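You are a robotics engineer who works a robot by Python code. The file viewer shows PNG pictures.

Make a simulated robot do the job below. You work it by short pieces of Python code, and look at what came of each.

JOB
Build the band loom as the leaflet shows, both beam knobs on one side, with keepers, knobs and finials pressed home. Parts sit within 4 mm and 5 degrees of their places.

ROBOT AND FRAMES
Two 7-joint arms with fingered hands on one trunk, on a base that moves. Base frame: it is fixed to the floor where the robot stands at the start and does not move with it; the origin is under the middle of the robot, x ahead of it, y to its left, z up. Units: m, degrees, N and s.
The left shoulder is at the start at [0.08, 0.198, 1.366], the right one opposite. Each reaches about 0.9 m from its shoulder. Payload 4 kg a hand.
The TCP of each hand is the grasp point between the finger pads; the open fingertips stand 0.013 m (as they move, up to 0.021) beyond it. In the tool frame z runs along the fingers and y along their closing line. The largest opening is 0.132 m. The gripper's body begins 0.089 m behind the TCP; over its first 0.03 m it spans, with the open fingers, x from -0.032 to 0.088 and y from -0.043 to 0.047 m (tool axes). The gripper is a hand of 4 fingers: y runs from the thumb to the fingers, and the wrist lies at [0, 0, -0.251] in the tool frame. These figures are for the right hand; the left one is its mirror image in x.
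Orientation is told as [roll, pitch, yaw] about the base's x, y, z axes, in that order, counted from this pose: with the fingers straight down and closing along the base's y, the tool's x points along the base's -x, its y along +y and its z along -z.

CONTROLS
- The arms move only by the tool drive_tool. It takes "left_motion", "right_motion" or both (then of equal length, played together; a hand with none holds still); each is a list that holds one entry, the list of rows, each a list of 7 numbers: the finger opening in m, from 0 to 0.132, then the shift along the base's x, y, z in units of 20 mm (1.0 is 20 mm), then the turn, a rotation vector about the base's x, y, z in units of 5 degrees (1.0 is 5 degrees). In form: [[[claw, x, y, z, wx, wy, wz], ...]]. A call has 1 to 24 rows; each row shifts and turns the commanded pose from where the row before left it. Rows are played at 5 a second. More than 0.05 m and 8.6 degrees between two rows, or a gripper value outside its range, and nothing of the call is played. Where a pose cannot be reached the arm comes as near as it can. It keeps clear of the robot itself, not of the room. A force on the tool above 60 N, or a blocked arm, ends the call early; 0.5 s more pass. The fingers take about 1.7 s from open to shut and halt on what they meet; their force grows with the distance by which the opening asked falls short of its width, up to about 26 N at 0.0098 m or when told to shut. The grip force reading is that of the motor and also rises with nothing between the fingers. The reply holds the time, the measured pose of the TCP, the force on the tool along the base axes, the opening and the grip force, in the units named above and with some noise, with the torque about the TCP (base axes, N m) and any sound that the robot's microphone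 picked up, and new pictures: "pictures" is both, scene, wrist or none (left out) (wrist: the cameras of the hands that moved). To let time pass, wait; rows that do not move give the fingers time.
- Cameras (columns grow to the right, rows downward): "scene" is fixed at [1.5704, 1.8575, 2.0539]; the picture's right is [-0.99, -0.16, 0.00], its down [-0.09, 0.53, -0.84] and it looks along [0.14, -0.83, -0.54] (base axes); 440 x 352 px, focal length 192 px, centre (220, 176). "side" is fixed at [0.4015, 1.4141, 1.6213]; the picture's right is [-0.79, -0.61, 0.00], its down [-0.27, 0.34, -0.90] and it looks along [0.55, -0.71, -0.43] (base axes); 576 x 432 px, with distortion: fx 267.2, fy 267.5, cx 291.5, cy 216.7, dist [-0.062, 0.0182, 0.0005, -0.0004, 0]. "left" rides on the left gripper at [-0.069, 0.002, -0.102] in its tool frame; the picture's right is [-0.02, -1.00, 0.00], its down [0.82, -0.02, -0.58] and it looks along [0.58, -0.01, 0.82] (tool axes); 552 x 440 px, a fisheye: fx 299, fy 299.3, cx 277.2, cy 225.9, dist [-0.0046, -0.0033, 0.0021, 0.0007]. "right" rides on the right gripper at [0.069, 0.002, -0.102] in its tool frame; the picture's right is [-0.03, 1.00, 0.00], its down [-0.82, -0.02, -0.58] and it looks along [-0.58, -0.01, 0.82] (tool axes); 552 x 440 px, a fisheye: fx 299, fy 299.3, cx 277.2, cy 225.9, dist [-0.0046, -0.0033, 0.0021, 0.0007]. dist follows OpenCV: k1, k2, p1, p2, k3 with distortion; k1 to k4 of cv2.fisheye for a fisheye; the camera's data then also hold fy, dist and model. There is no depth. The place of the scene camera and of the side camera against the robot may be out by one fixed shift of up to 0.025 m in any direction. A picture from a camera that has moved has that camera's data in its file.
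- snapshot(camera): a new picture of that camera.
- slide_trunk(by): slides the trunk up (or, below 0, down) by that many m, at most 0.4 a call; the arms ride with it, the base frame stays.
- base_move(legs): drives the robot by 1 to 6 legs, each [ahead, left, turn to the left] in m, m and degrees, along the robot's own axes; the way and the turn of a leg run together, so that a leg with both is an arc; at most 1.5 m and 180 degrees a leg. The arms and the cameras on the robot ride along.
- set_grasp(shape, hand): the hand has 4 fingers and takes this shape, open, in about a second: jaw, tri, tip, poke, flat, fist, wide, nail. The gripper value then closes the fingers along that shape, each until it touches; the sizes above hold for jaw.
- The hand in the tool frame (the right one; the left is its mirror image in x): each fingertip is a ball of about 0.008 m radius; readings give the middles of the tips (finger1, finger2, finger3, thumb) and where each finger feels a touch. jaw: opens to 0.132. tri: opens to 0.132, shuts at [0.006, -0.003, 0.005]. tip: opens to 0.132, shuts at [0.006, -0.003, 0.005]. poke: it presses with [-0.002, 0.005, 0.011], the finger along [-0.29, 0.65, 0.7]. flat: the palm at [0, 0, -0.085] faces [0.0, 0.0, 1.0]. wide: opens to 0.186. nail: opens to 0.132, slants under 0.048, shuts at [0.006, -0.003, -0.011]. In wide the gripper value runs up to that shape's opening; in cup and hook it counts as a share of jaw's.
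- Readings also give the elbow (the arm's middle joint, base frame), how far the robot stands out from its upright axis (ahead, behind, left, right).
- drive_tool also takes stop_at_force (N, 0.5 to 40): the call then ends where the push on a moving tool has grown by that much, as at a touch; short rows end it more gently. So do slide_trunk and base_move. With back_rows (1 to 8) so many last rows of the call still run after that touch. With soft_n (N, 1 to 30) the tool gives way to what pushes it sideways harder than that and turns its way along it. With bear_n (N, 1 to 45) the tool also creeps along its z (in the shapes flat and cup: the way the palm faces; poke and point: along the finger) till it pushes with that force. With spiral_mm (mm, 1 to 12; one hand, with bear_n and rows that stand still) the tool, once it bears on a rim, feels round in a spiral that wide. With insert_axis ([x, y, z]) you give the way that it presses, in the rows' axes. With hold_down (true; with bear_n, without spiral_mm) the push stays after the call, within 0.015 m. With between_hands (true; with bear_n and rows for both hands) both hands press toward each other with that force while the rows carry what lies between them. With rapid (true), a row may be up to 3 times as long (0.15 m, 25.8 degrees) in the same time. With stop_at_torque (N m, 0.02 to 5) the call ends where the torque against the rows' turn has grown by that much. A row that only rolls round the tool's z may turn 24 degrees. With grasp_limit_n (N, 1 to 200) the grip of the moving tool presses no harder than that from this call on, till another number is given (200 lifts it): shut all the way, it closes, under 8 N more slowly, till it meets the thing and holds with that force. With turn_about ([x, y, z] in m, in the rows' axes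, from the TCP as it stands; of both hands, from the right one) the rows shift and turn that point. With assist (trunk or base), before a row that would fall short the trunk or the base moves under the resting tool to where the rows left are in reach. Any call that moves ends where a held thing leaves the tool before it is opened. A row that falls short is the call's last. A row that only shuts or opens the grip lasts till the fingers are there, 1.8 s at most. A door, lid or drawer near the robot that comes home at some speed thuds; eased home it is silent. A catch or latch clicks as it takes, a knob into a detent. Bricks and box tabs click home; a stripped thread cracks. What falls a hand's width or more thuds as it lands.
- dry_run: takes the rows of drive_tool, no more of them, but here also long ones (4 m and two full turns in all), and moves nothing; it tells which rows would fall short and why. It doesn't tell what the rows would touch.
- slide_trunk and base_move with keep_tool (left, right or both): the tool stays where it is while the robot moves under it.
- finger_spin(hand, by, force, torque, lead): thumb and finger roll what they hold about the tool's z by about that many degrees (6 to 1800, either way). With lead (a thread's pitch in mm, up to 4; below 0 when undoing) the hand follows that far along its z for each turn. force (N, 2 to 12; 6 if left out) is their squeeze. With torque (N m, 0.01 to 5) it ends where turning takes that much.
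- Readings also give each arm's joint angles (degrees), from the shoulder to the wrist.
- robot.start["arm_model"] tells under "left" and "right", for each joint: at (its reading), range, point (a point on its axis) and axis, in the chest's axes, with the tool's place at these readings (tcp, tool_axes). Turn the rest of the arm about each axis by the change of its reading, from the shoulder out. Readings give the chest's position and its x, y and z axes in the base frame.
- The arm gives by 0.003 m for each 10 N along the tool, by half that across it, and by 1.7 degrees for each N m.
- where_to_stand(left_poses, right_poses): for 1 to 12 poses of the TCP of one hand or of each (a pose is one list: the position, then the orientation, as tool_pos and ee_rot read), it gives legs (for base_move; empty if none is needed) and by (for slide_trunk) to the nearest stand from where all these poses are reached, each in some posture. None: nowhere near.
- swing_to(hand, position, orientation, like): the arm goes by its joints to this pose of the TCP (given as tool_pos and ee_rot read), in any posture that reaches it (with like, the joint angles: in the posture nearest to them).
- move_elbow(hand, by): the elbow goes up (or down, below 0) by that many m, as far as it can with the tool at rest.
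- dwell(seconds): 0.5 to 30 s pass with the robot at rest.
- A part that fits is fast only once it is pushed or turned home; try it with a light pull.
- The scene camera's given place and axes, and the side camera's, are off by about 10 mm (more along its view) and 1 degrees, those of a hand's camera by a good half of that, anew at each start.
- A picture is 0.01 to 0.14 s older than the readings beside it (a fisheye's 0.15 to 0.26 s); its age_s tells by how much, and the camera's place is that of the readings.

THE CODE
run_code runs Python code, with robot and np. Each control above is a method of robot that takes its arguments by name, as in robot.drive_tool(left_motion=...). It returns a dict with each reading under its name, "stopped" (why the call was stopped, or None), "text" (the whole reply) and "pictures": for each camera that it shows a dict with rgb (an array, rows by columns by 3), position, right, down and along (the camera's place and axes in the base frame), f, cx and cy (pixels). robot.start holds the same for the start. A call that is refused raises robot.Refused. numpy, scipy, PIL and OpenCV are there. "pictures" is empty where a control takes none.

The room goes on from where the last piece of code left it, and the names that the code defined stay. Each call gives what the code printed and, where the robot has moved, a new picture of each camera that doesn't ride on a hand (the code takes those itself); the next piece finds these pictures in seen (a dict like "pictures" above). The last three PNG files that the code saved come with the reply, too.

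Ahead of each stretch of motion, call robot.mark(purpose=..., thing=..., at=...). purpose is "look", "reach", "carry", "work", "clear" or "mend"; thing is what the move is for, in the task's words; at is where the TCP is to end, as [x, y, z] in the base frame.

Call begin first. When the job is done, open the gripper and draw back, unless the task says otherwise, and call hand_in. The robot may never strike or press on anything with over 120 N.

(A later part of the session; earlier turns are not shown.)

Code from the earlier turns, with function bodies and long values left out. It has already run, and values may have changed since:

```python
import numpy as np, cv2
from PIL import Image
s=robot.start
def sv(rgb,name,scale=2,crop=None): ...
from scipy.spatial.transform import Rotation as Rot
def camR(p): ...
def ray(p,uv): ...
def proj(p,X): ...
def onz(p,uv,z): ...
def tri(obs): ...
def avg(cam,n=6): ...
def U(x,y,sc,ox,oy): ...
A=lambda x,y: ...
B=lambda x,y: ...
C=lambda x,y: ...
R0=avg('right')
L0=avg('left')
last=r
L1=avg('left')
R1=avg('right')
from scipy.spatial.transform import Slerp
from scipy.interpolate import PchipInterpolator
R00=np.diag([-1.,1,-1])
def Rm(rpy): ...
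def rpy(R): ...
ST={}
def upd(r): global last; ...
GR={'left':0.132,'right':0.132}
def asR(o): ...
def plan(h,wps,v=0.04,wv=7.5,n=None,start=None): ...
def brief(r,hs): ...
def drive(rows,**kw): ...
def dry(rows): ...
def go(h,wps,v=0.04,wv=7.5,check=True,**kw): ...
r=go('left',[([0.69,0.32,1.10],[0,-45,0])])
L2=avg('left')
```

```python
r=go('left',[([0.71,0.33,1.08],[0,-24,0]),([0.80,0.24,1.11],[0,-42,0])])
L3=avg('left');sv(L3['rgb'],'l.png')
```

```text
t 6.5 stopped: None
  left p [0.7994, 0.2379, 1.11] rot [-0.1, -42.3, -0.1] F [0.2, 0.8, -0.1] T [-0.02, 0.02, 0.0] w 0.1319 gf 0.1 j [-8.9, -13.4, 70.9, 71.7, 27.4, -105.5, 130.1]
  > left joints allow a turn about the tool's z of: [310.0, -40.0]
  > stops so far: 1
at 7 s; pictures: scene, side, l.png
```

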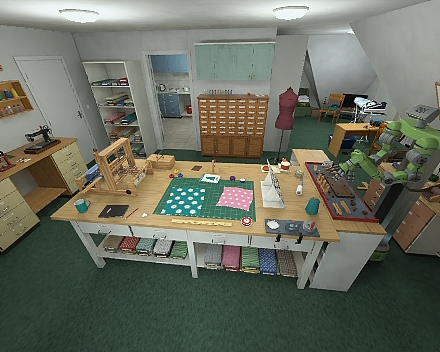

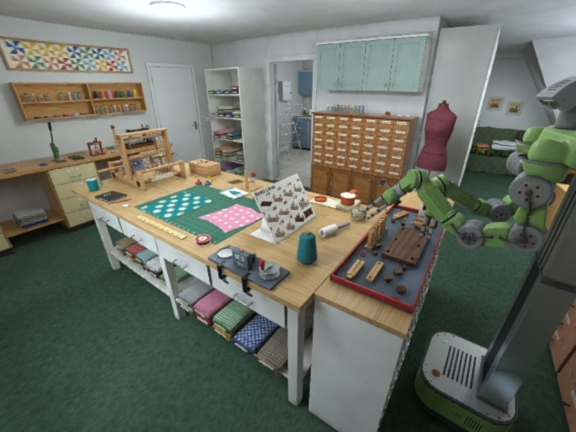

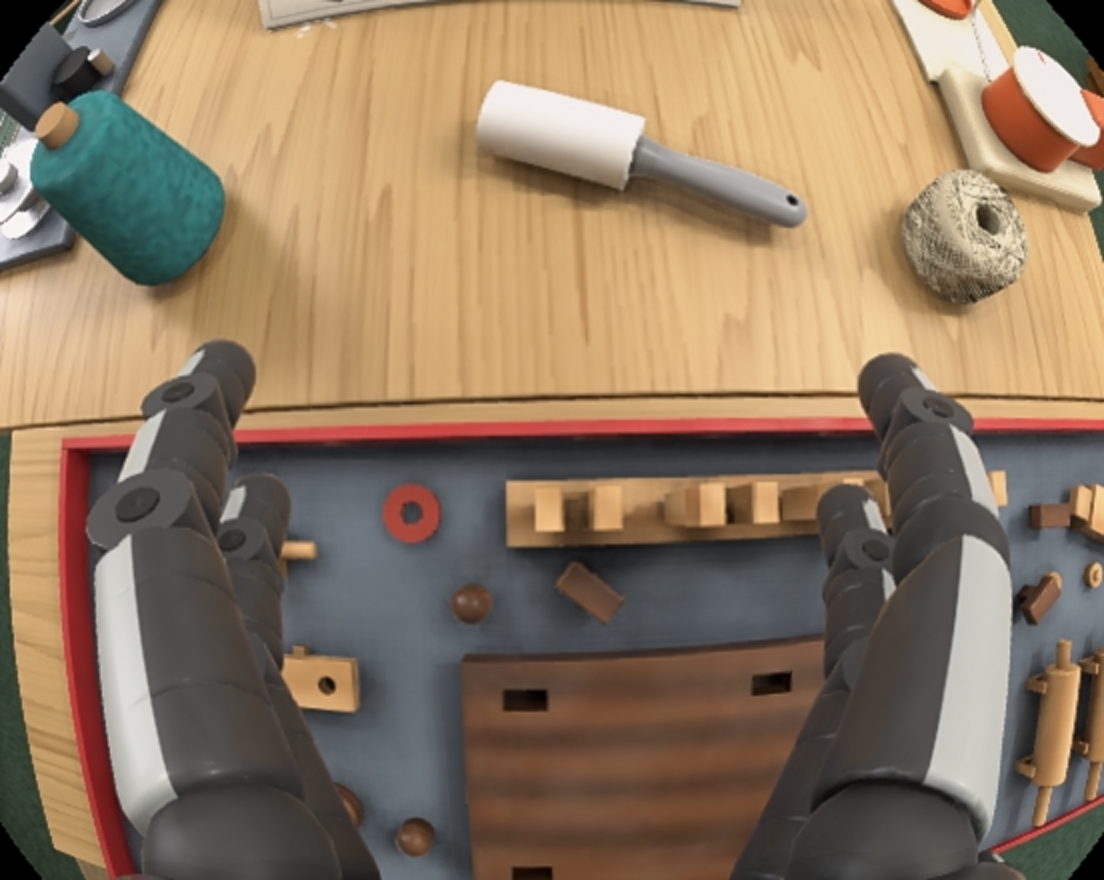

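```python
print(dry({'left':plan('left',[([0.98,0.26,1.13],[0,-70,0]),([1.11,0.28,1.13],[0,-87,0])])}))
r=go('left',[([0.98,0.26,1.13],[0,-70,0]),([1.11,0.28,1.13],[0,-87,0])])
L4=avg('left',10);sv(L4['rgb'],'l.png')
```

```text
left hand would fall short: row 10 (row 10: the arm is stretched; short by 0.006 m and 1.0 degrees; another posture of the arm reaches the last pose; with assist the robot looks for a place from which the rows are in reach)
DRY: left hand would fall short: row 10 (row 10: the arm is stretched; short by 0.006 m and 1.0 degrees; another posture of the arm reaches the last pose; with assist the robot looks for a place from which the rows are in reach)
at 7 s; pictures: scene, side, l.png
```

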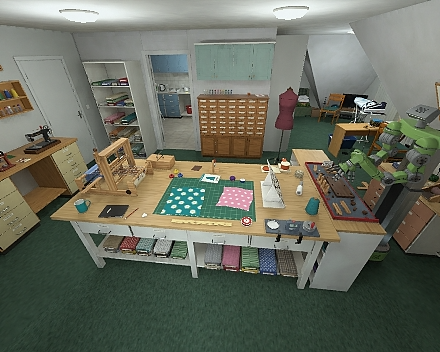

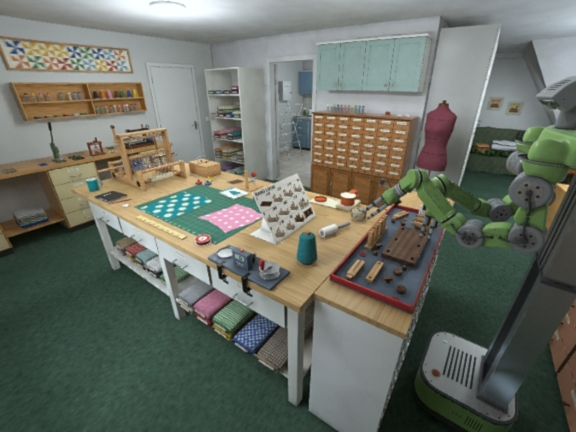

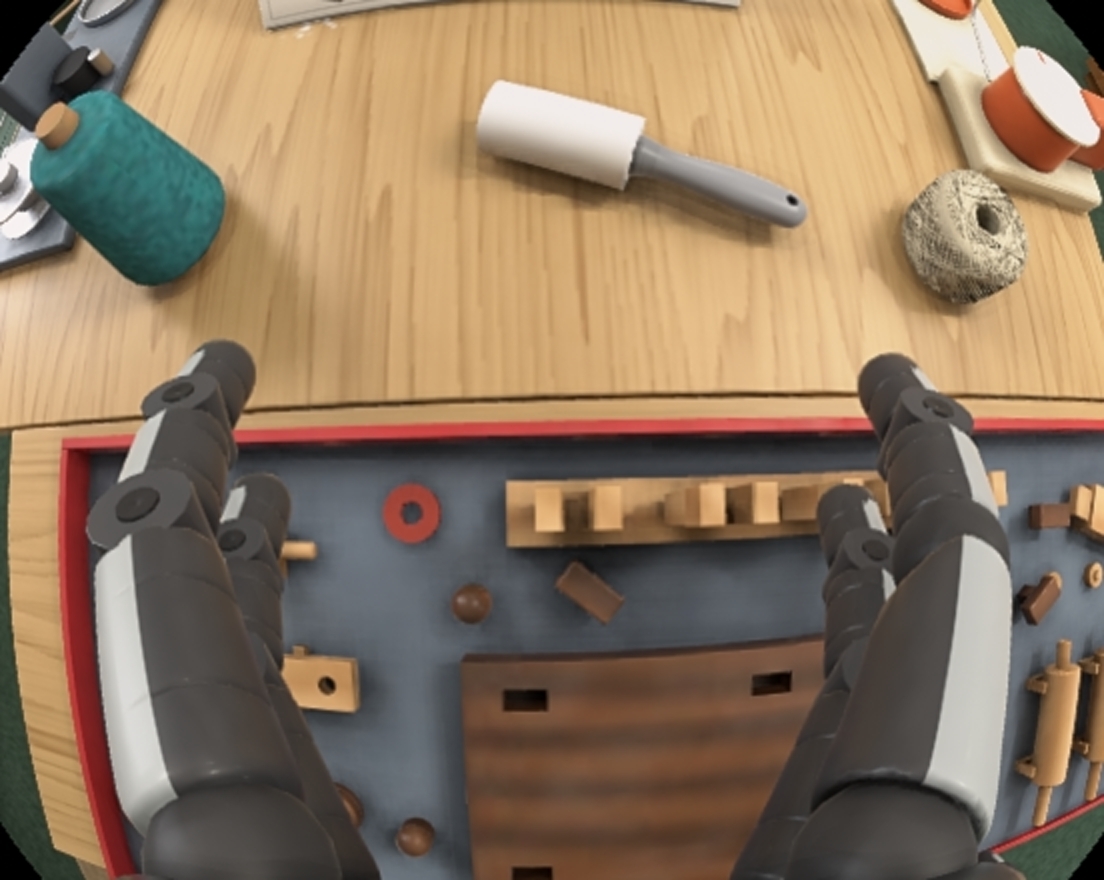

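```python
AM=robot.start['arm_model']
def fk(h,q,chest=None,pts=False):
    m=AM[h]; R=np.eye(3); t=np.zeros(3); P=[]
    for i in range(7):
        a=np.array(m['axis'][i]); a=a/np.linalg.norm(a); p=np.array(m['point'][i])
        P.append(R@p+t)
        Ri=Rot.from_rotvec(a*np.radians(q[i]-m['at'][i])).as_matrix()
        t=t+R@(p-Ri@p); R=R@Ri
    c,Rc=chest if chest else (np.array(last['chest position']),np.array(last['chest axes']).T)
    T=np.array(m['tool_axes']).T
    if pts: return np.array(P)@Rc.T+c
    return Rc@(R@np.array(m['tcp'])+t)+c, Rc@R@T
for h in('left','right'):
    p,R=fk(h,last[h+'_joint angles']);print(p,rpy(R),last[h+'_tool_pos'],last[h+'_ee_rot'])
    print(fk(h,last[h+'_joint angles'],pts=True))
for tgt in [([1.11,0.28,1.15],[0,-87,0]),([1.10,0.28,1.13],[0,-87,0]),([1.12,0.29,1.16],[0,-85,0]),([1.10,0.29,1.13],[0,-80,0]),([1.13,0.29,1.17],[0,-90,0])]:
    rows=plan('left',[([0.98,0.26,1.13],[0,-70,0]),tgt]);print(tgt,len(rows),dry({'left':rows}))
```

```text
[0.7968 0.2392 1.1123] [  0.0914 -42.3929  -0.0998] [0.7994, 0.2379, 1.11] [-0.1, -42.3, -0.1]
[[0.2506 0.2974 1.4564]
 [0.2506 0.2975 1.3563]
 [0.212  0.3034 1.1931]
 [0.3711 0.2788 1.1331]
 [0.4684 0.2638 1.1669]
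 [0.6274 0.2391 1.298 ]
 [0.6746 0.2391 1.2463]]
[0.5548 0.0511 0.9874] [-0.0148  0.0069  0.1283] [0.5578, 0.0508, 0.987] [0.0, 0.1, 0.0]
[[ 0.2513 -0.0977  1.4563]
 [ 0.2513 -0.0977  1.3562]
 [ 0.1673 -0.1387  1.2166]
 [ 0.2982 -0.0745  1.1259]
 [ 0.3908 -0.0292  1.1404]
 [ 0.5548  0.0512  1.2388]
 [ 0.5549  0.0512  1.1688]]
([1.11, 0.28, 1.15], [0, -87, 0]) 10 every row is in reach
([1.1, 0.28, 1.13], [0, -87, 0]) 10 every row is in reach
([1.12, 0.29, 1.16], [0, -85, 0]) 11 every row is in reach
([1.1, 0.29, 1.13], [0, -80, 0]) 10 every row is in reach
([1.13, 0.29, 1.17], [0, -90, 0]) 11 left hand would fall short: row 11 (row 11: the arm is stretched; short by 0.015 m and 2.0 degrees; the last pose is in reach with the trunk moved by -0.05 m; with assist the robot looks for a place from which the rows are in reach)
at 7 s; pictures: scene, side
```

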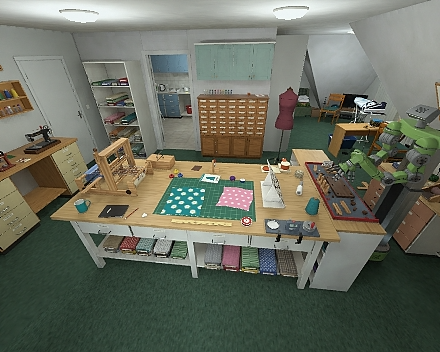

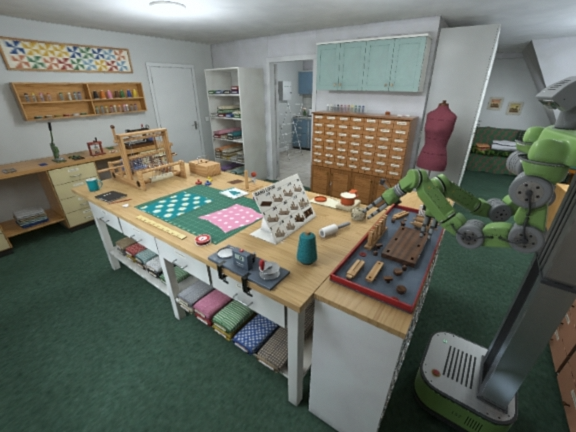

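```python
r=go('left',[([0.98,0.26,1.125],[0,-67,0]),([1.108,0.29,1.125],[0,-80,0])])
L4=avg('left',10);sv(L4['rgb'],'l.png')
```

```text
t 9.9 stopped: None
  left p [1.1072, 0.2916, 1.125] rot [0.1, -79.6, 0.2] F [0.0, -0.2, -0.8] T [0.0, 0.0, 0.02] w 0.1319 gf 0.1 j [-0.8, 53.6, 10.7, 23.4, -4.5, -9.3, 99.3]
  > left joints allow a turn about the tool's z of: [360.0, -70.0]
  > stops so far: 1
at 10 s; pictures: scene, side, l.png
```

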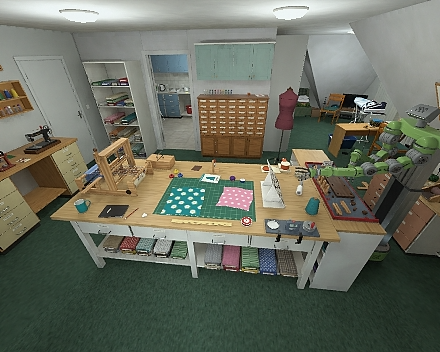

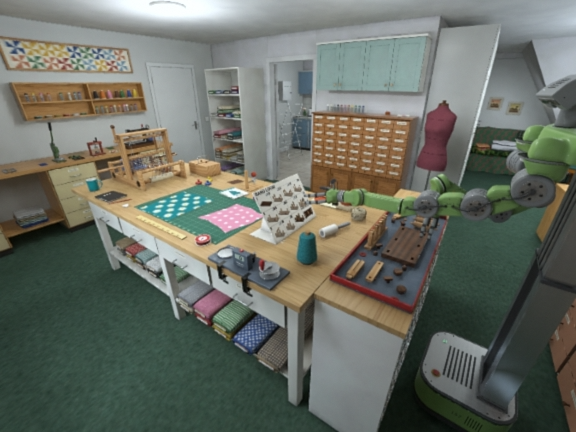

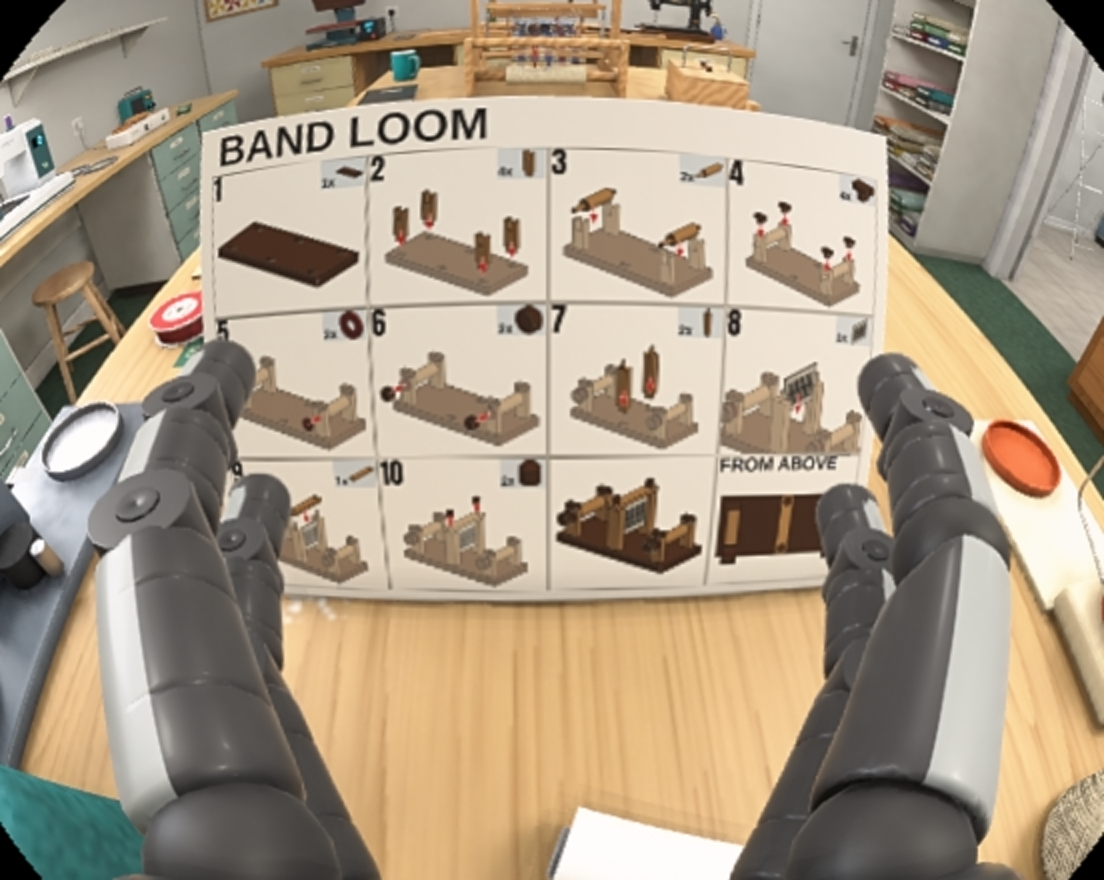

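```python
L4=avg('left',16)
def svs(rgb,name,scale,crop,amt=1.0,gam=1.0):
    a=np.asarray(rgb)[crop[1]:crop[3],crop[0]:crop[2]].astype(np.float32)
    b=cv2.resize(a,None,fx=scale,fy=scale,interpolation=cv2.INTER_LANCZOS4)
    b=b+amt*(b-cv2.GaussianBlur(b,(0,0),scale*0.9))
    b=255*(np.clip(b,0,255)/255)**gam
    Image.fromarray(b.astype(np.uint8)).save(name)
svs(L4['rgb'],'a.png',7,(100,68,280,230),0.7)
svs(L4['rgb'],'b.png',7,(270,68,450,230),0.7)
svs(L4['rgb'],'c.png',5,(110,222,430,300),0.7,0.7)
```

```text
at 10 s; pictures: a.png, b.png, c.png
```

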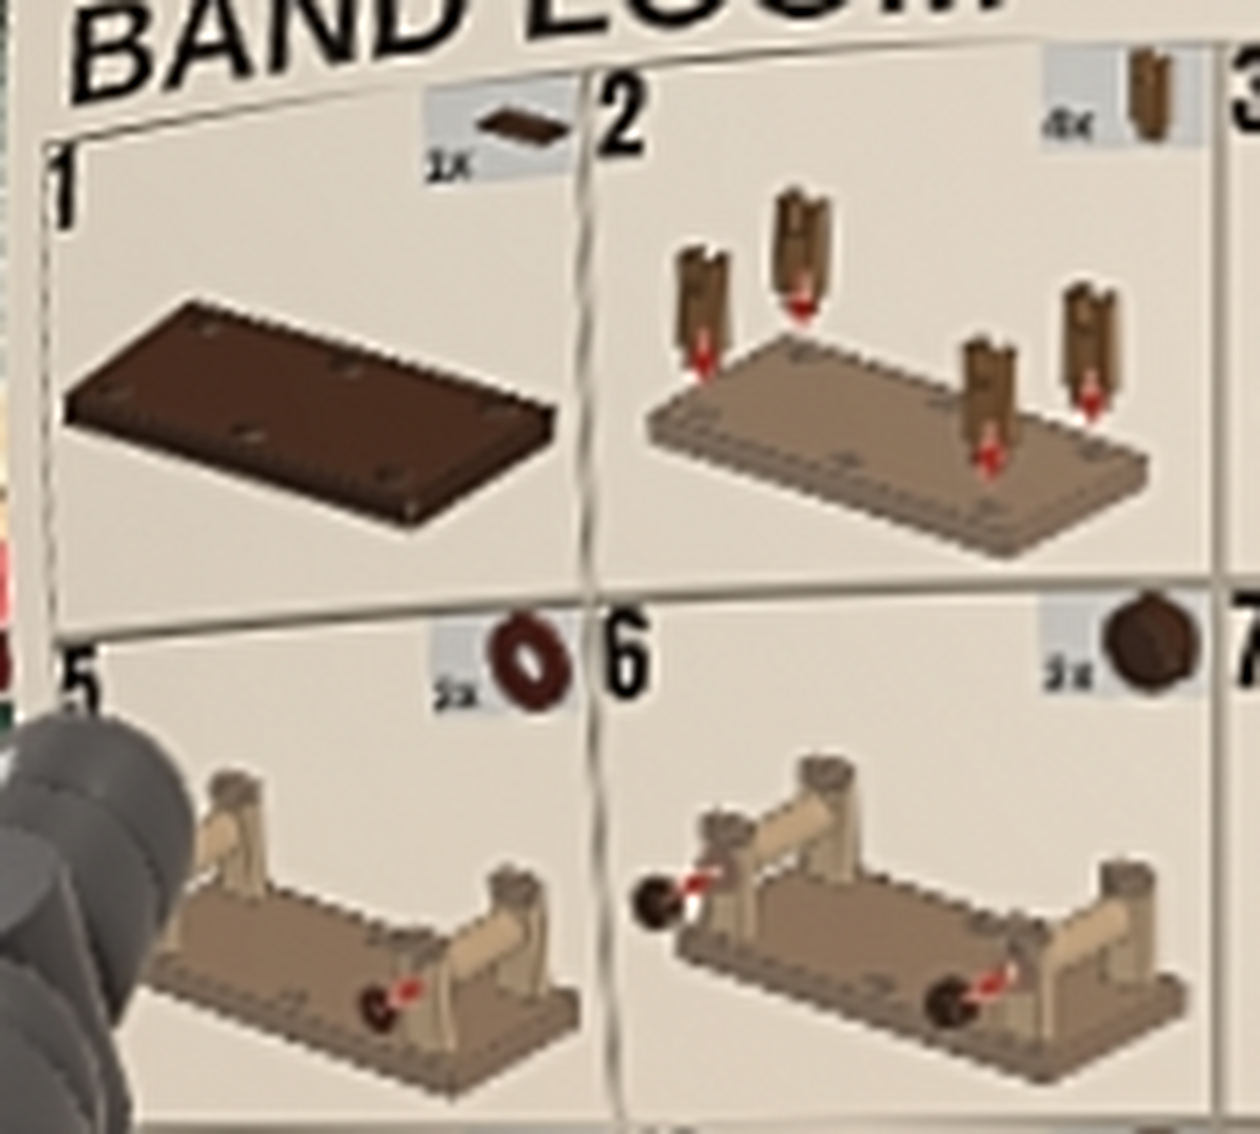

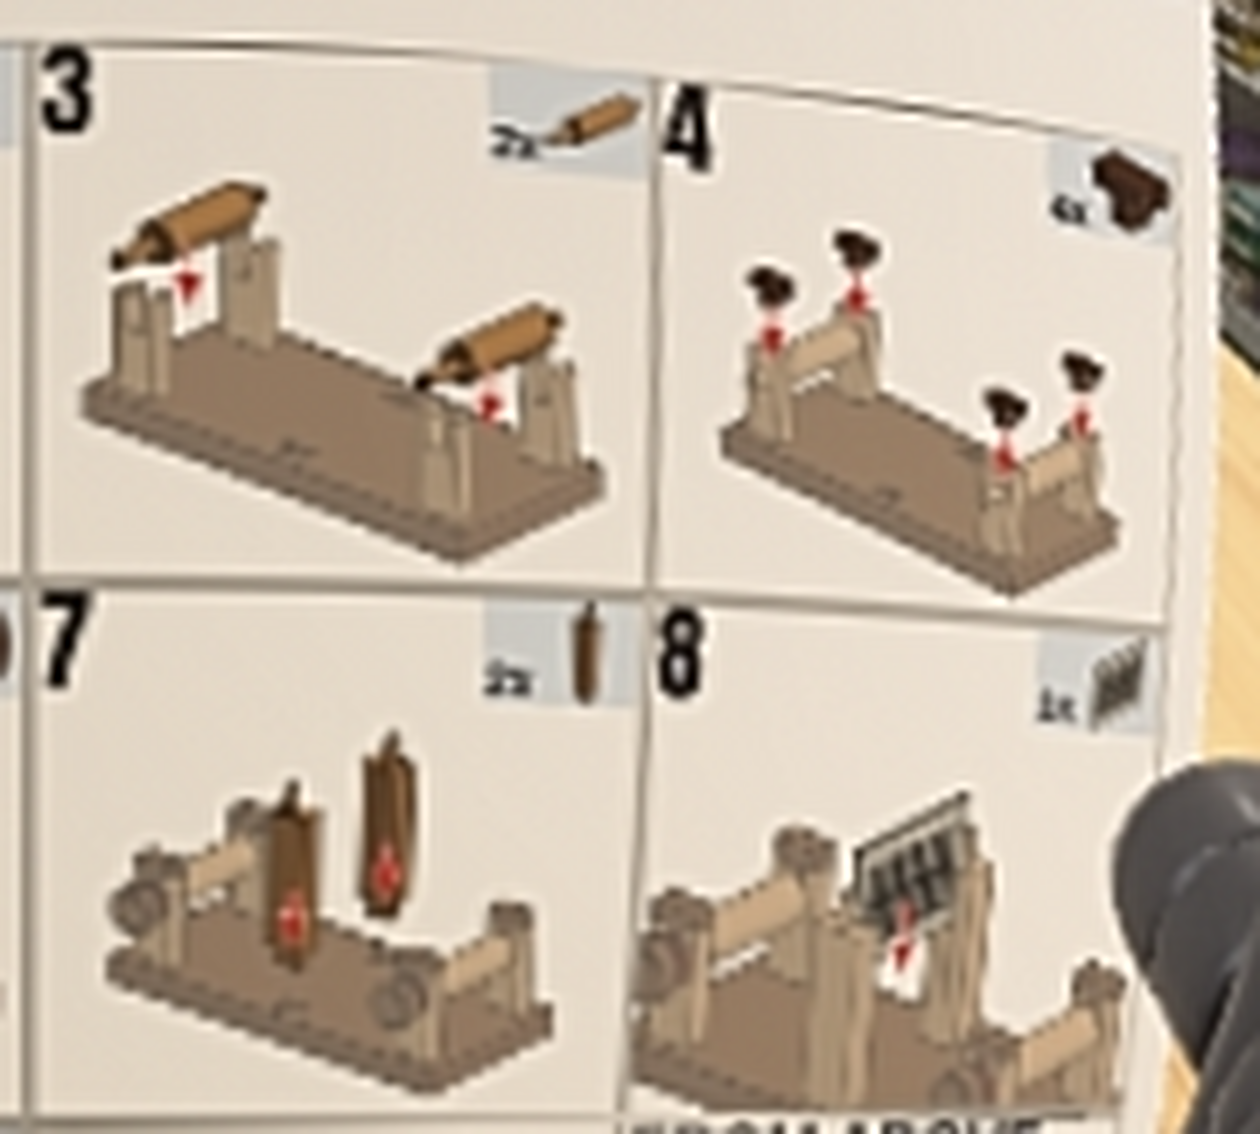

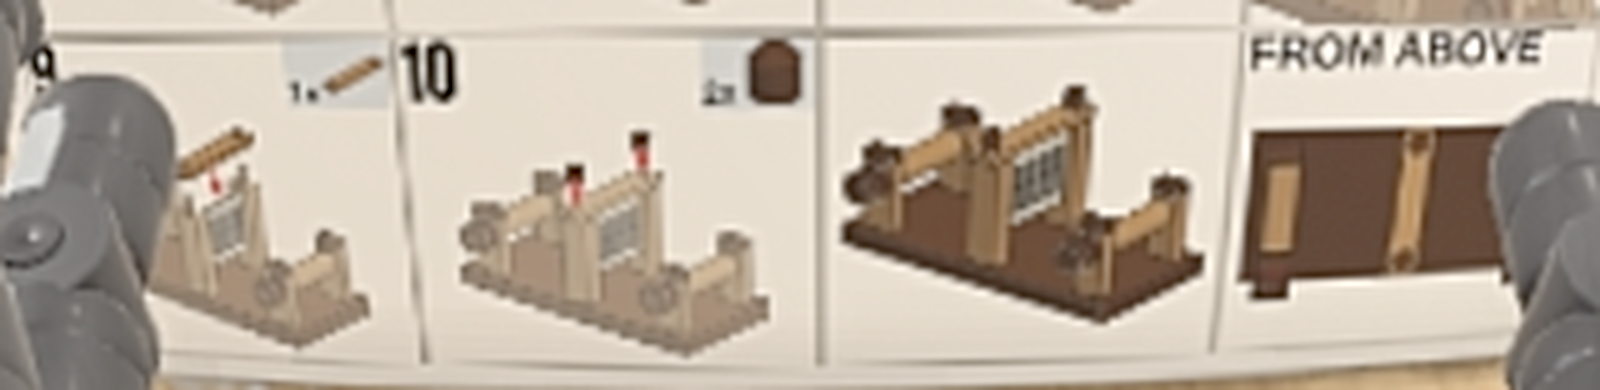

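```python
svs(L4['rgb'],'a.png',14,(272,226,356,294),0.8,0.55)
svs(L4['rgb'],'b.png',14,(352,150,436,232),0.8,1.2)
svs(L4['rgb'],'c.png',14,(352,226,425,294),0.8,0.55)
```

```text
at 10 s; pictures: a.png, b.png, c.png
```

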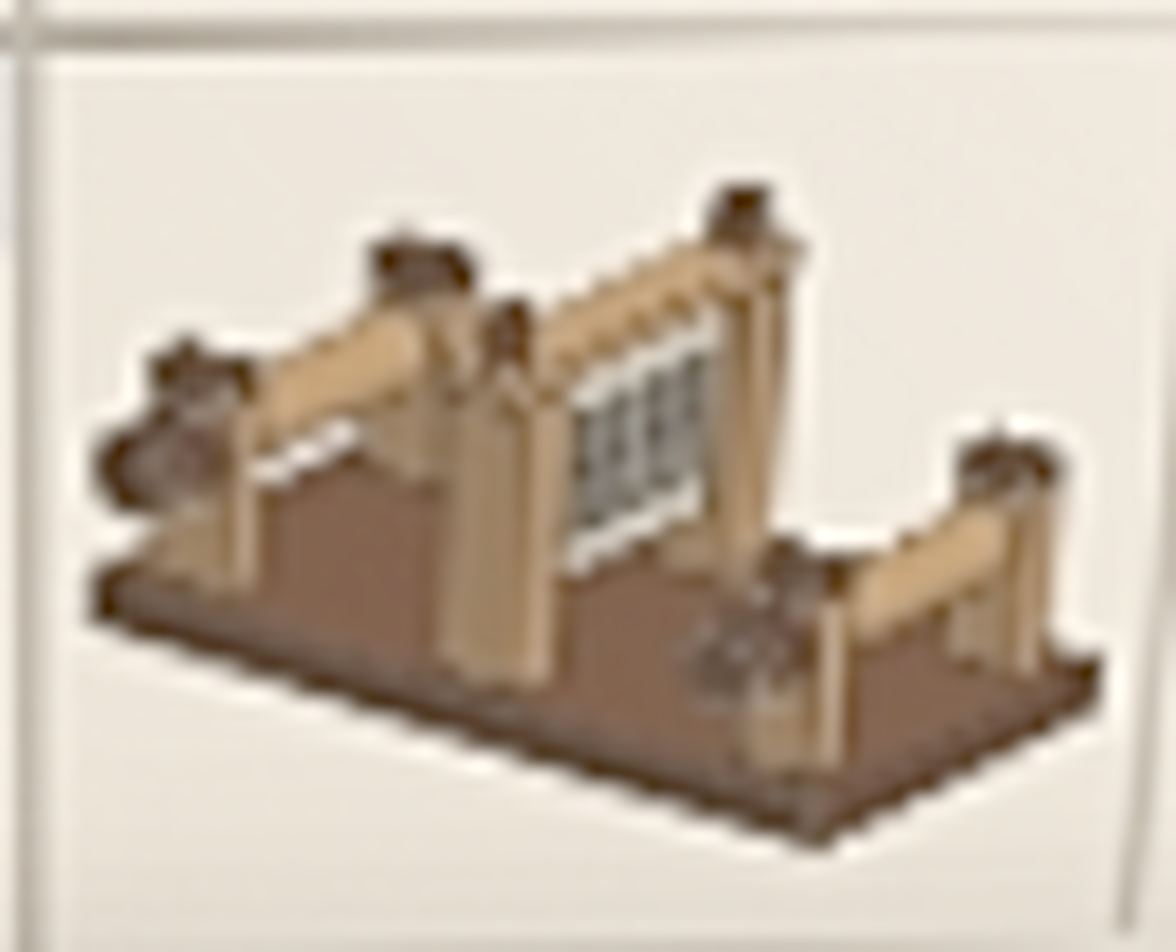

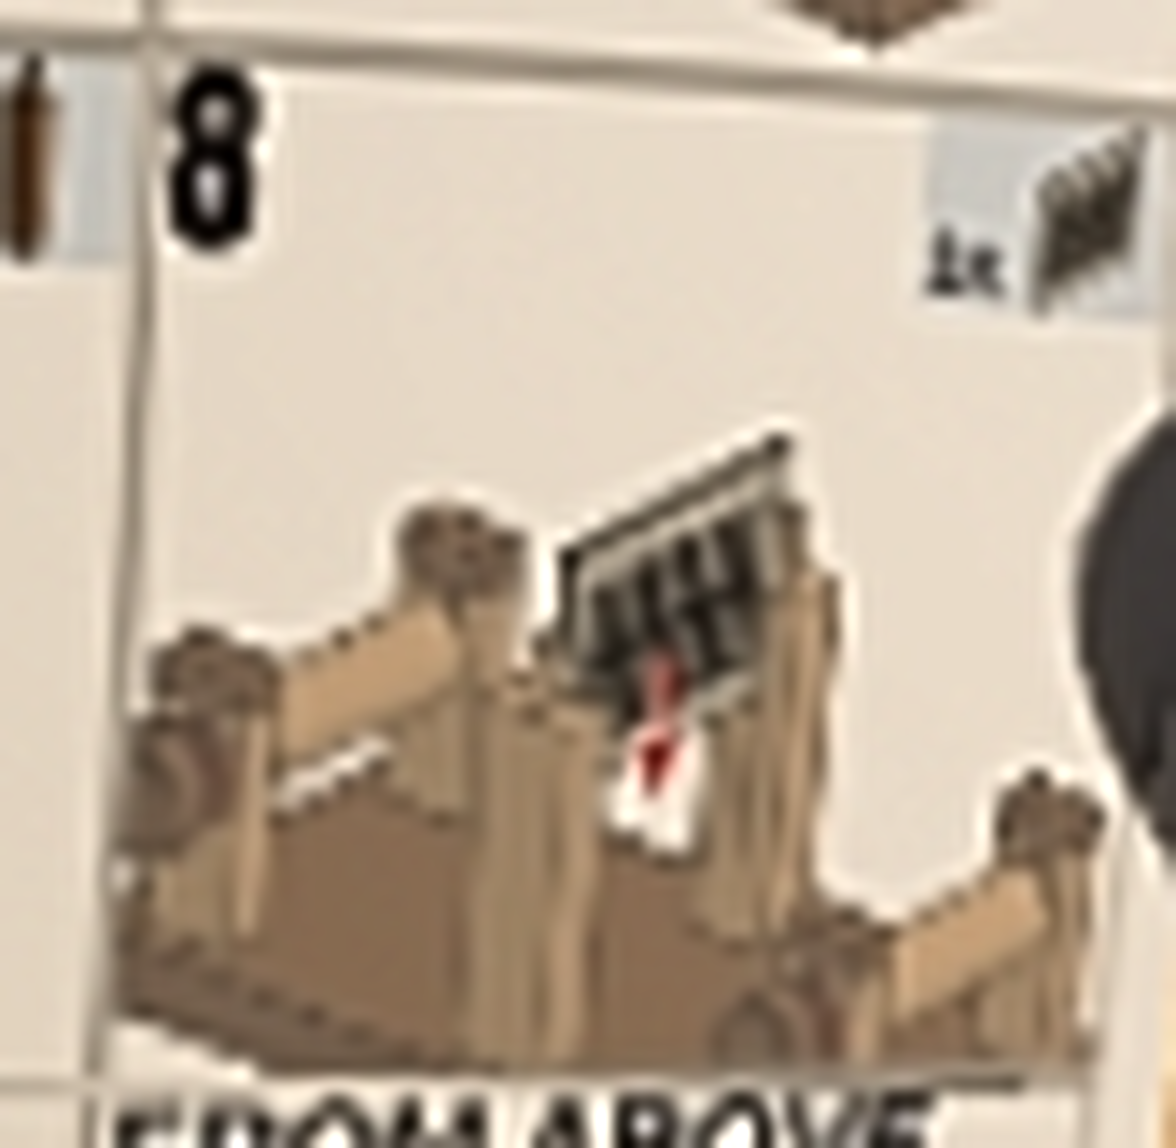

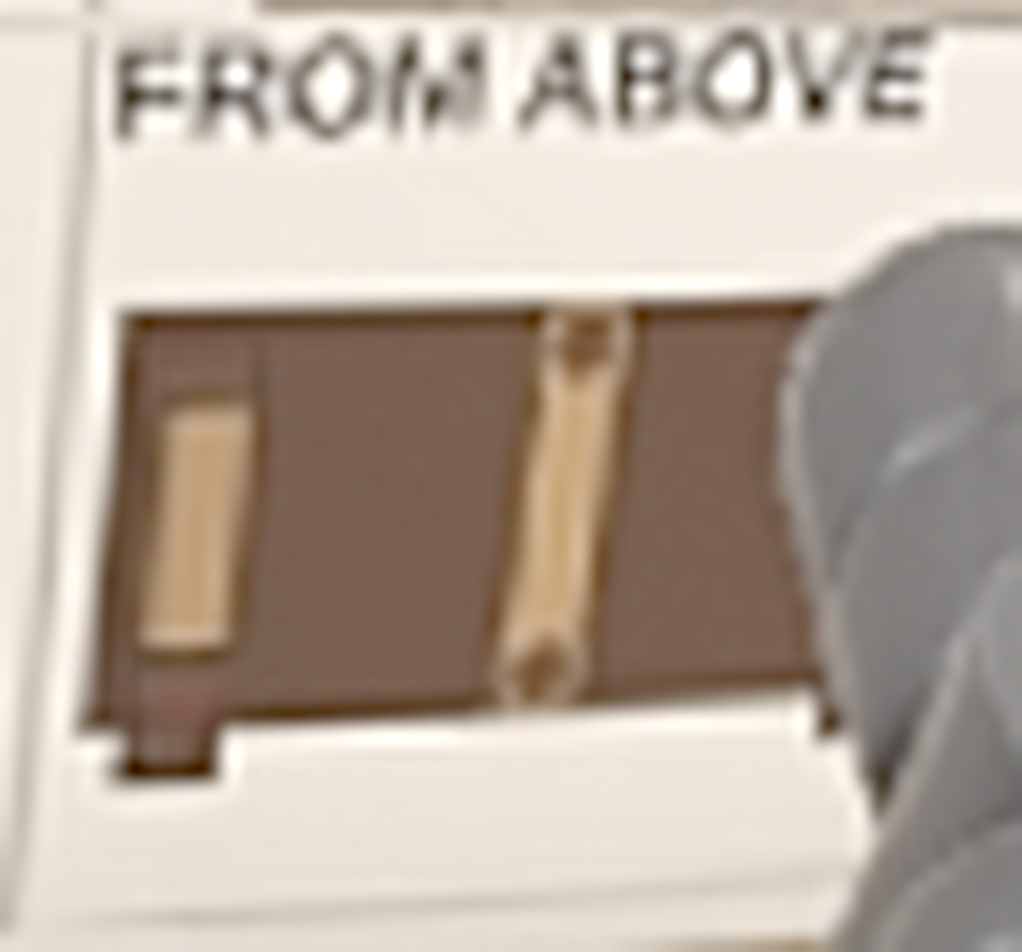

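```python
ps=[robot.snapshot(camera='left') for i in range(8)]
print(ps[0]['text'])
print(np.array([p['pictures']['left']['position'] for p in ps]))
print(np.array([p['pictures']['left']['along'] for p in ps]))
TC={}
for h in('left','right'):
    p=s['pictures'][h]; Rt=Rm(s[h+'_ee_rot']); 
    TC[h]=(Rt.T@(p['position']-np.array(s[h+'_tool_pos'])), camR(p)@Rt)
    print(h,TC[h])
def toolcam(h):
    p=dict(s['pictures'][h]); p['position']=TC[h][0]; p['right'],p['down'],p['along']=TC[h][1]; return p
def sphere_outline(p,c,r,n=60):
    v=np.array(c)-p['position']; d=np.linalg.norm(v); v/=d; a=np.cross(v,[0.3,0.5,0.81]); a/=np.linalg.norm(a); b=np.cross(v,a)
    t=np.linspace(0,2*np.pi,n); al=np.arcsin(r/d)
    return proj(p,p['position']+np.cos(al)*v+np.sin(al)*(np.outer(np.cos(t),a)+np.outer(np.sin(t),b)))
def show(p,name,scale=2,crop=None,lines=(),pts=(),gam=1.0,amt=0.0,grid=0,flip=False):
    crop=crop or (0,0,p['rgb'].shape[1],p['rgb'].shape[0])
    a=p['rgb'][crop[1]:crop[3],crop[0]:crop[2]].astype(np.float32)
    b=cv2.resize(a,None,fx=scale,fy=scale,interpolation=cv2.INTER_CUBIC)
    if amt: b=b+amt*(b-cv2.GaussianBlur(b,(0,0),scale*1.2))
    b=np.ascontiguousarray((255*(np.clip(b,0,255)/255)**gam).astype(np.uint8))
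    f=lambda uv:np.round(((np.array(uv)-crop[:2]+.5)*scale-.5)*16).astype(np.int32)
    for l in lines: cv2.polylines(b,[f(l)],False,(0,255,0),1,cv2.LINE_AA,4)
    for q in pts:
        for uv in np.atleast_2d(q): cv2.circle(b,tuple(int(x) for x in f(uv)),40,(0,255,255),-1,cv2.LINE_AA,4)
    if flip: b=np.ascontiguousarray(b[::-1,::-1])
    if name: Image.fromarray(b).save(name)
    return b
for h,im in(('left',L3),('right',R1)):
    tc=toolcam(h)
    ls=[sphere_outline(tc,c,0.008) for c in last[h+'_fingertips']]
    a=show(im,None,8,(80,155,160,280),ls,gam=0.7);b=show(im,None,8,(395,155,475,280),ls,gam=0.7)
    Image.fromarray(np.hstack([a,b])).save(h+'.png')
```

```text
taken
[[1.0201 0.2928 1.2138]
 [1.0201 0.2928 1.2138]
 [1.0201 0.2928 1.2138]
 [1.0201 0.2928 1.2138]
 [1.0201 0.2928 1.2138]
 [1.0201 0.2928 1.2138]
 [1.0201 0.2928 1.2138]
 [1.0201 0.2928 1.2138]]
[[ 0.6982 -0.0101 -0.7159]
 [ 0.6982 -0.0101 -0.7159]
 [ 0.6982 -0.0101 -0.7159]
 [ 0.6982 -0.0101 -0.7159]
 [ 0.6982 -0.0101 -0.7159]
 [ 0.6982 -0.0101 -0.7159]
 [ 0.6982 -0.0101 -0.7159]
 [ 0.6982 -0.0101 -0.7159]]
left (array([-0.0698,  0.0012, -0.1033]), array([[-0.0246, -0.9997,  0.0035],
       [ 0.8149, -0.0221, -0.5792],
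       [ 0.5791, -0.0114,  0.8152]]))
right (array([ 0.0717,  0.0012, -0.1029]), array([[-0.0275,  0.9996,  0.0033],
       [-0.8171, -0.0205, -0.5761],
       [-0.5758, -0.0185,  0.8174]]))
at 10 s; pictures: left.png, right.png
```

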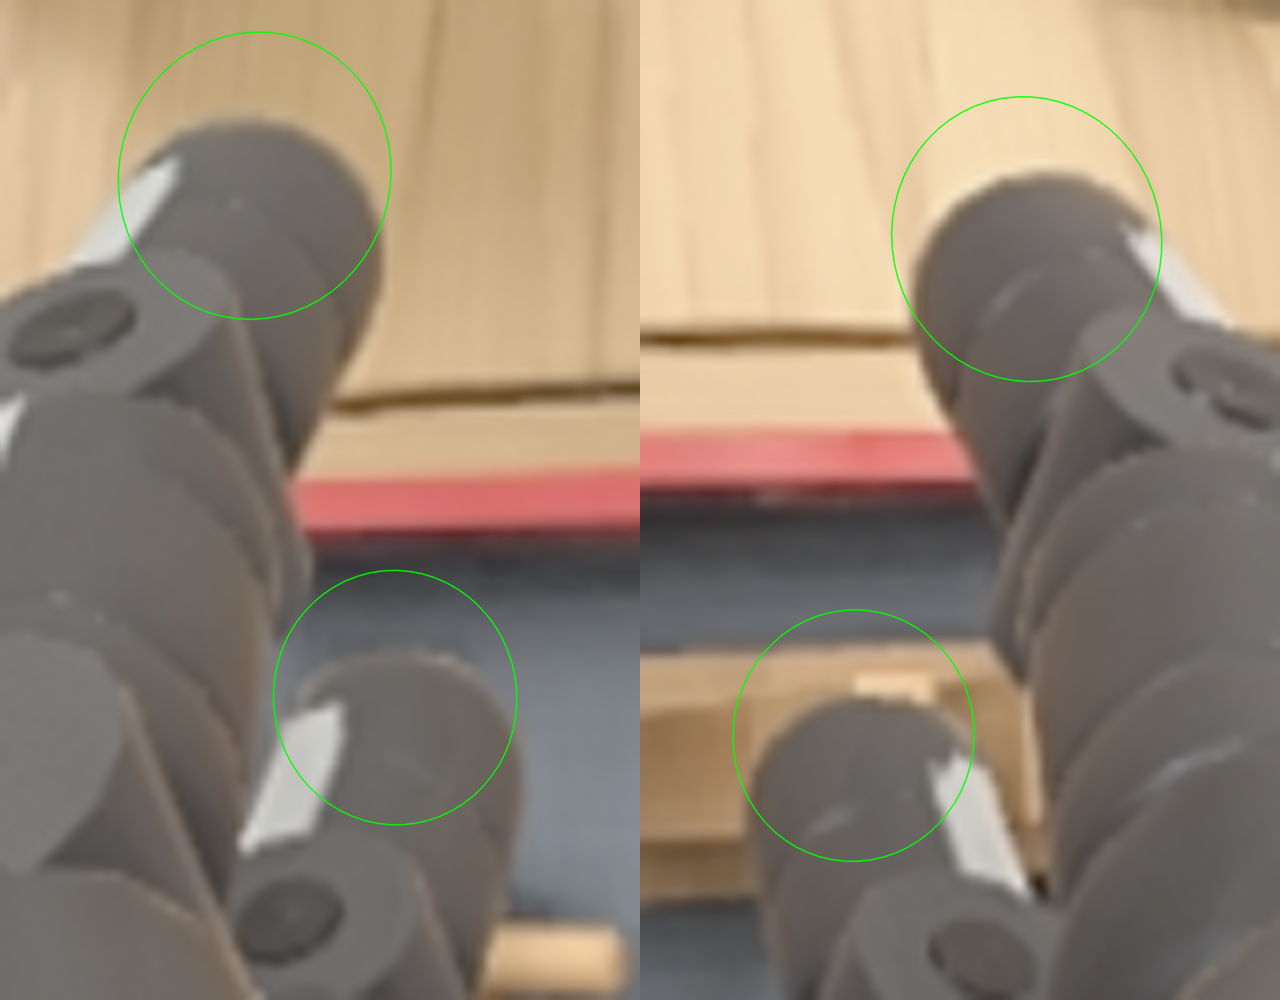

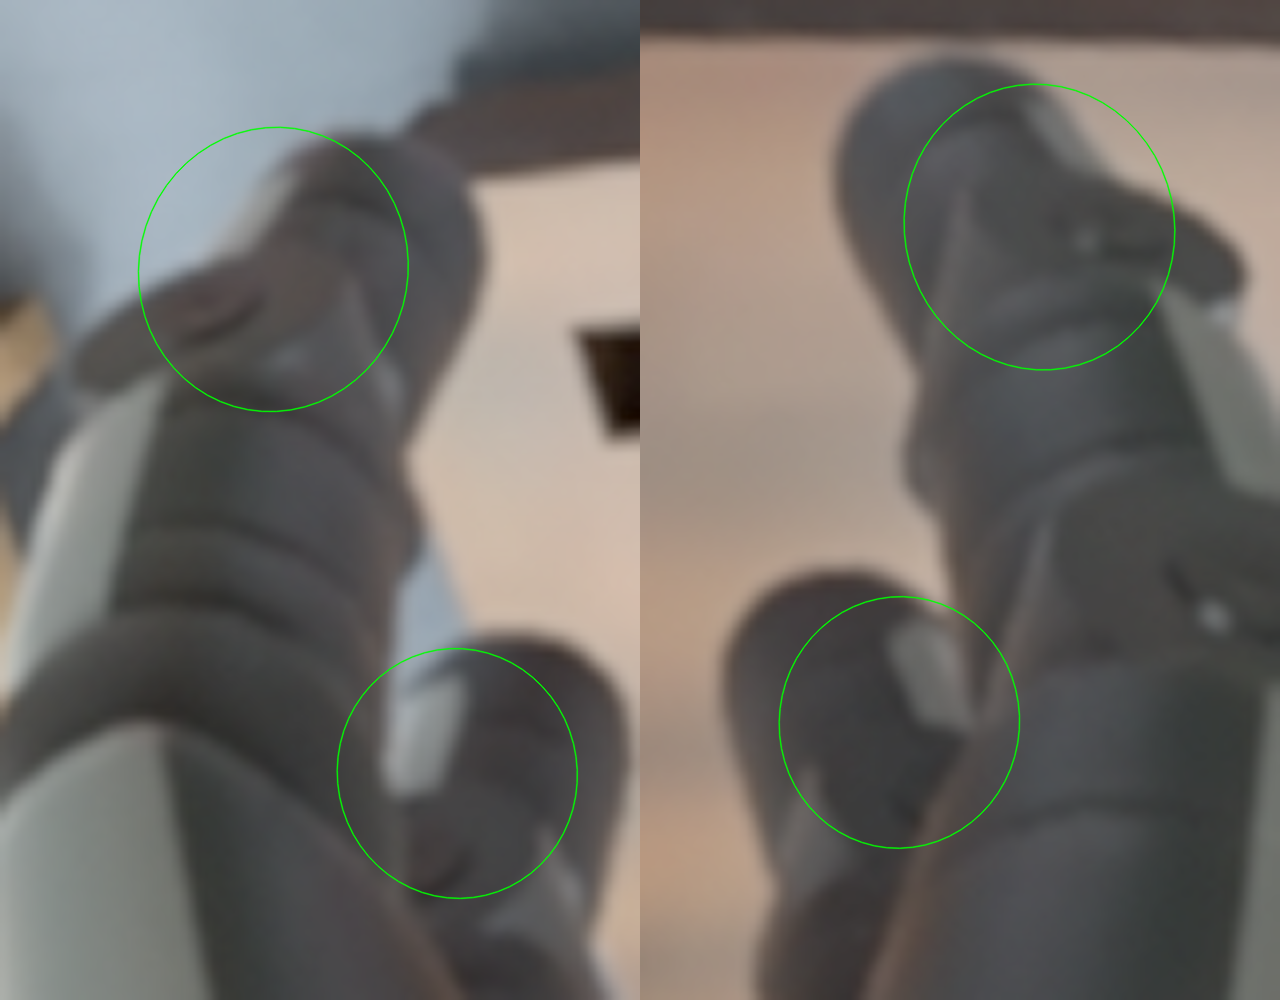

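```python
for p,pos,rot in [(L0,[0.3943,0.3554,0.9864],[-.1,-.1,0]),(L1,[0.5641,0.4554,0.985],[-0.2,0.2,0]),(L2,[0.6136,0.4021,1.031],[0.3,-17.3,0.2]),(L3,[0.7994,0.2379,1.11],[-0.1,-42.3,-0.1]),(L4,[1.1072,0.2916,1.125],[0.1,-79.6,0.2]),(R0,[0.3865,-0.0485,0.9864],[.1,0,0]),(R1,[0.558,0.0532,0.9862],[-0.1,0.2,0]),(avg('right',1),last['right_tool_pos'],last['right_ee_rot'])]:
    Rt=Rm(rot); print(Rt.T@(p['position']-np.array(pos)),(camR(p)@Rt).ravel())
print(L0['position'],s['pictures']['left']['position'])
print(last['text'])
show(L3,'a.png',6,(230,215,450,340),amt=0.8)
show(L2,'b.png',5,(110,0,380,130),amt=0.8)
show(L3,'c.png',10,(480,215,552,340),amt=0.8)
```

```text
[-0.0698  0.0012 -0.1033] [-0.0246 -0.9997  0.0035  0.8149 -0.0221 -0.5792  0.5791 -0.0114  0.8152]
[-0.0714  0.002  -0.1042] [-0.0278 -0.9996  0.0022  0.8158 -0.0239 -0.5778  0.5776 -0.0143  0.8162]
[-0.0687  0.0023 -0.1045] [-0.0255 -0.9997 -0.0025  0.8164 -0.0193 -0.5772  0.5769 -0.0167  0.8166]
[-0.0707  0.0023 -0.1036] [-0.0241 -0.9997  0.003   0.8166 -0.0214 -0.5769  0.5768 -0.0115  0.8168]
[-0.0716  0.0017 -0.1017] [-0.0238 -0.9997 -0.0003  0.8156 -0.0192 -0.5783  0.5781 -0.014   0.8159]
[ 0.0717  0.0012 -0.1029] [-0.0275  0.9996  0.0033 -0.8171 -0.0205 -0.5761 -0.5758 -0.0185  0.8174]
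[ 0.07   -0.0003 -0.1023] [-0.0241  0.9997 -0.     -0.817  -0.0198 -0.5763 -0.5762 -0.0139  0.8172]
[ 0.0709  0.0002 -0.1013] [-0.0237  0.9997  0.0002 -0.8163 -0.0192 -0.5772 -0.5771 -0.0138  0.8165]
[0.4639 0.3568 1.0898] [0.4639 0.3568 1.0898]
time_s: 9.9
left_tool_pos: [1.1072, 0.2916, 1.125]
left_ee_rot: [0.1, -79.6, 0.2]
left_force: [0.0, -0.2, -0.8]
left_ft_torque: [0.0, 0.0, 0.02]
left_gripper_width: 0.1319
left_grip_force: 0.1
left_shape: jaw
left_fingertips: [[-0.0179, 0.074, 0.0048], [0.0182, 0.0741, 0.004], [0.0179, -0.0739, 0.0049], [-0.0179, -0.074, 0.0047]]
left_joint angles: [-0.8, 53.6, 10.7, 23.4, -4.5, -9.3, 99.3]
left_elbow: [0.5515, 0.2941, 1.2216]
right_tool_pos: [0.5577, 0.051, 0.9871]
right_ee_rot: [0.0, 0.1, 0.0]
right_force: [-0.1, 0.5, -0.4]
right_ft_torque: [-0.02, 0.02, -0.01]
right_gripper_width: 0.1316
right_grip_force: 0.1
right_shape: jaw
right_fingertips: [[0.0173, 0.0741, 0.005], [-0.0182, 0.0746, 0.0053], [-0.0182, -0.0737, 0.0048], [0.0186, -0.0742, 0.0045]]
right_joint angles: [-26.1, -33.4, 78.1, 73.6, 105.2, 164.4, 41.4]
right_elbow: [0.2973, -0.0758, 1.1234]
left joints allow a turn about the tool's z of: [360.0, -70.0]
trunk travel left (down, up): [-0.773, 0.067]
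robot x, y, heading: [0.1749, 0.0961, 0.3]
stands out: [0.955, 0.275, 0.275, 0.314]
chest position: [0.1762, 0.0999, 1.3609]
chest axes: [[1.0, 0.0018, -0.0026], [-0.0018, 1.0, -0.0002], [0.0026, 0.0002, 1.0]]
stops so far: 1
at 10 s; pictures: a.png, b.png, c.png
```

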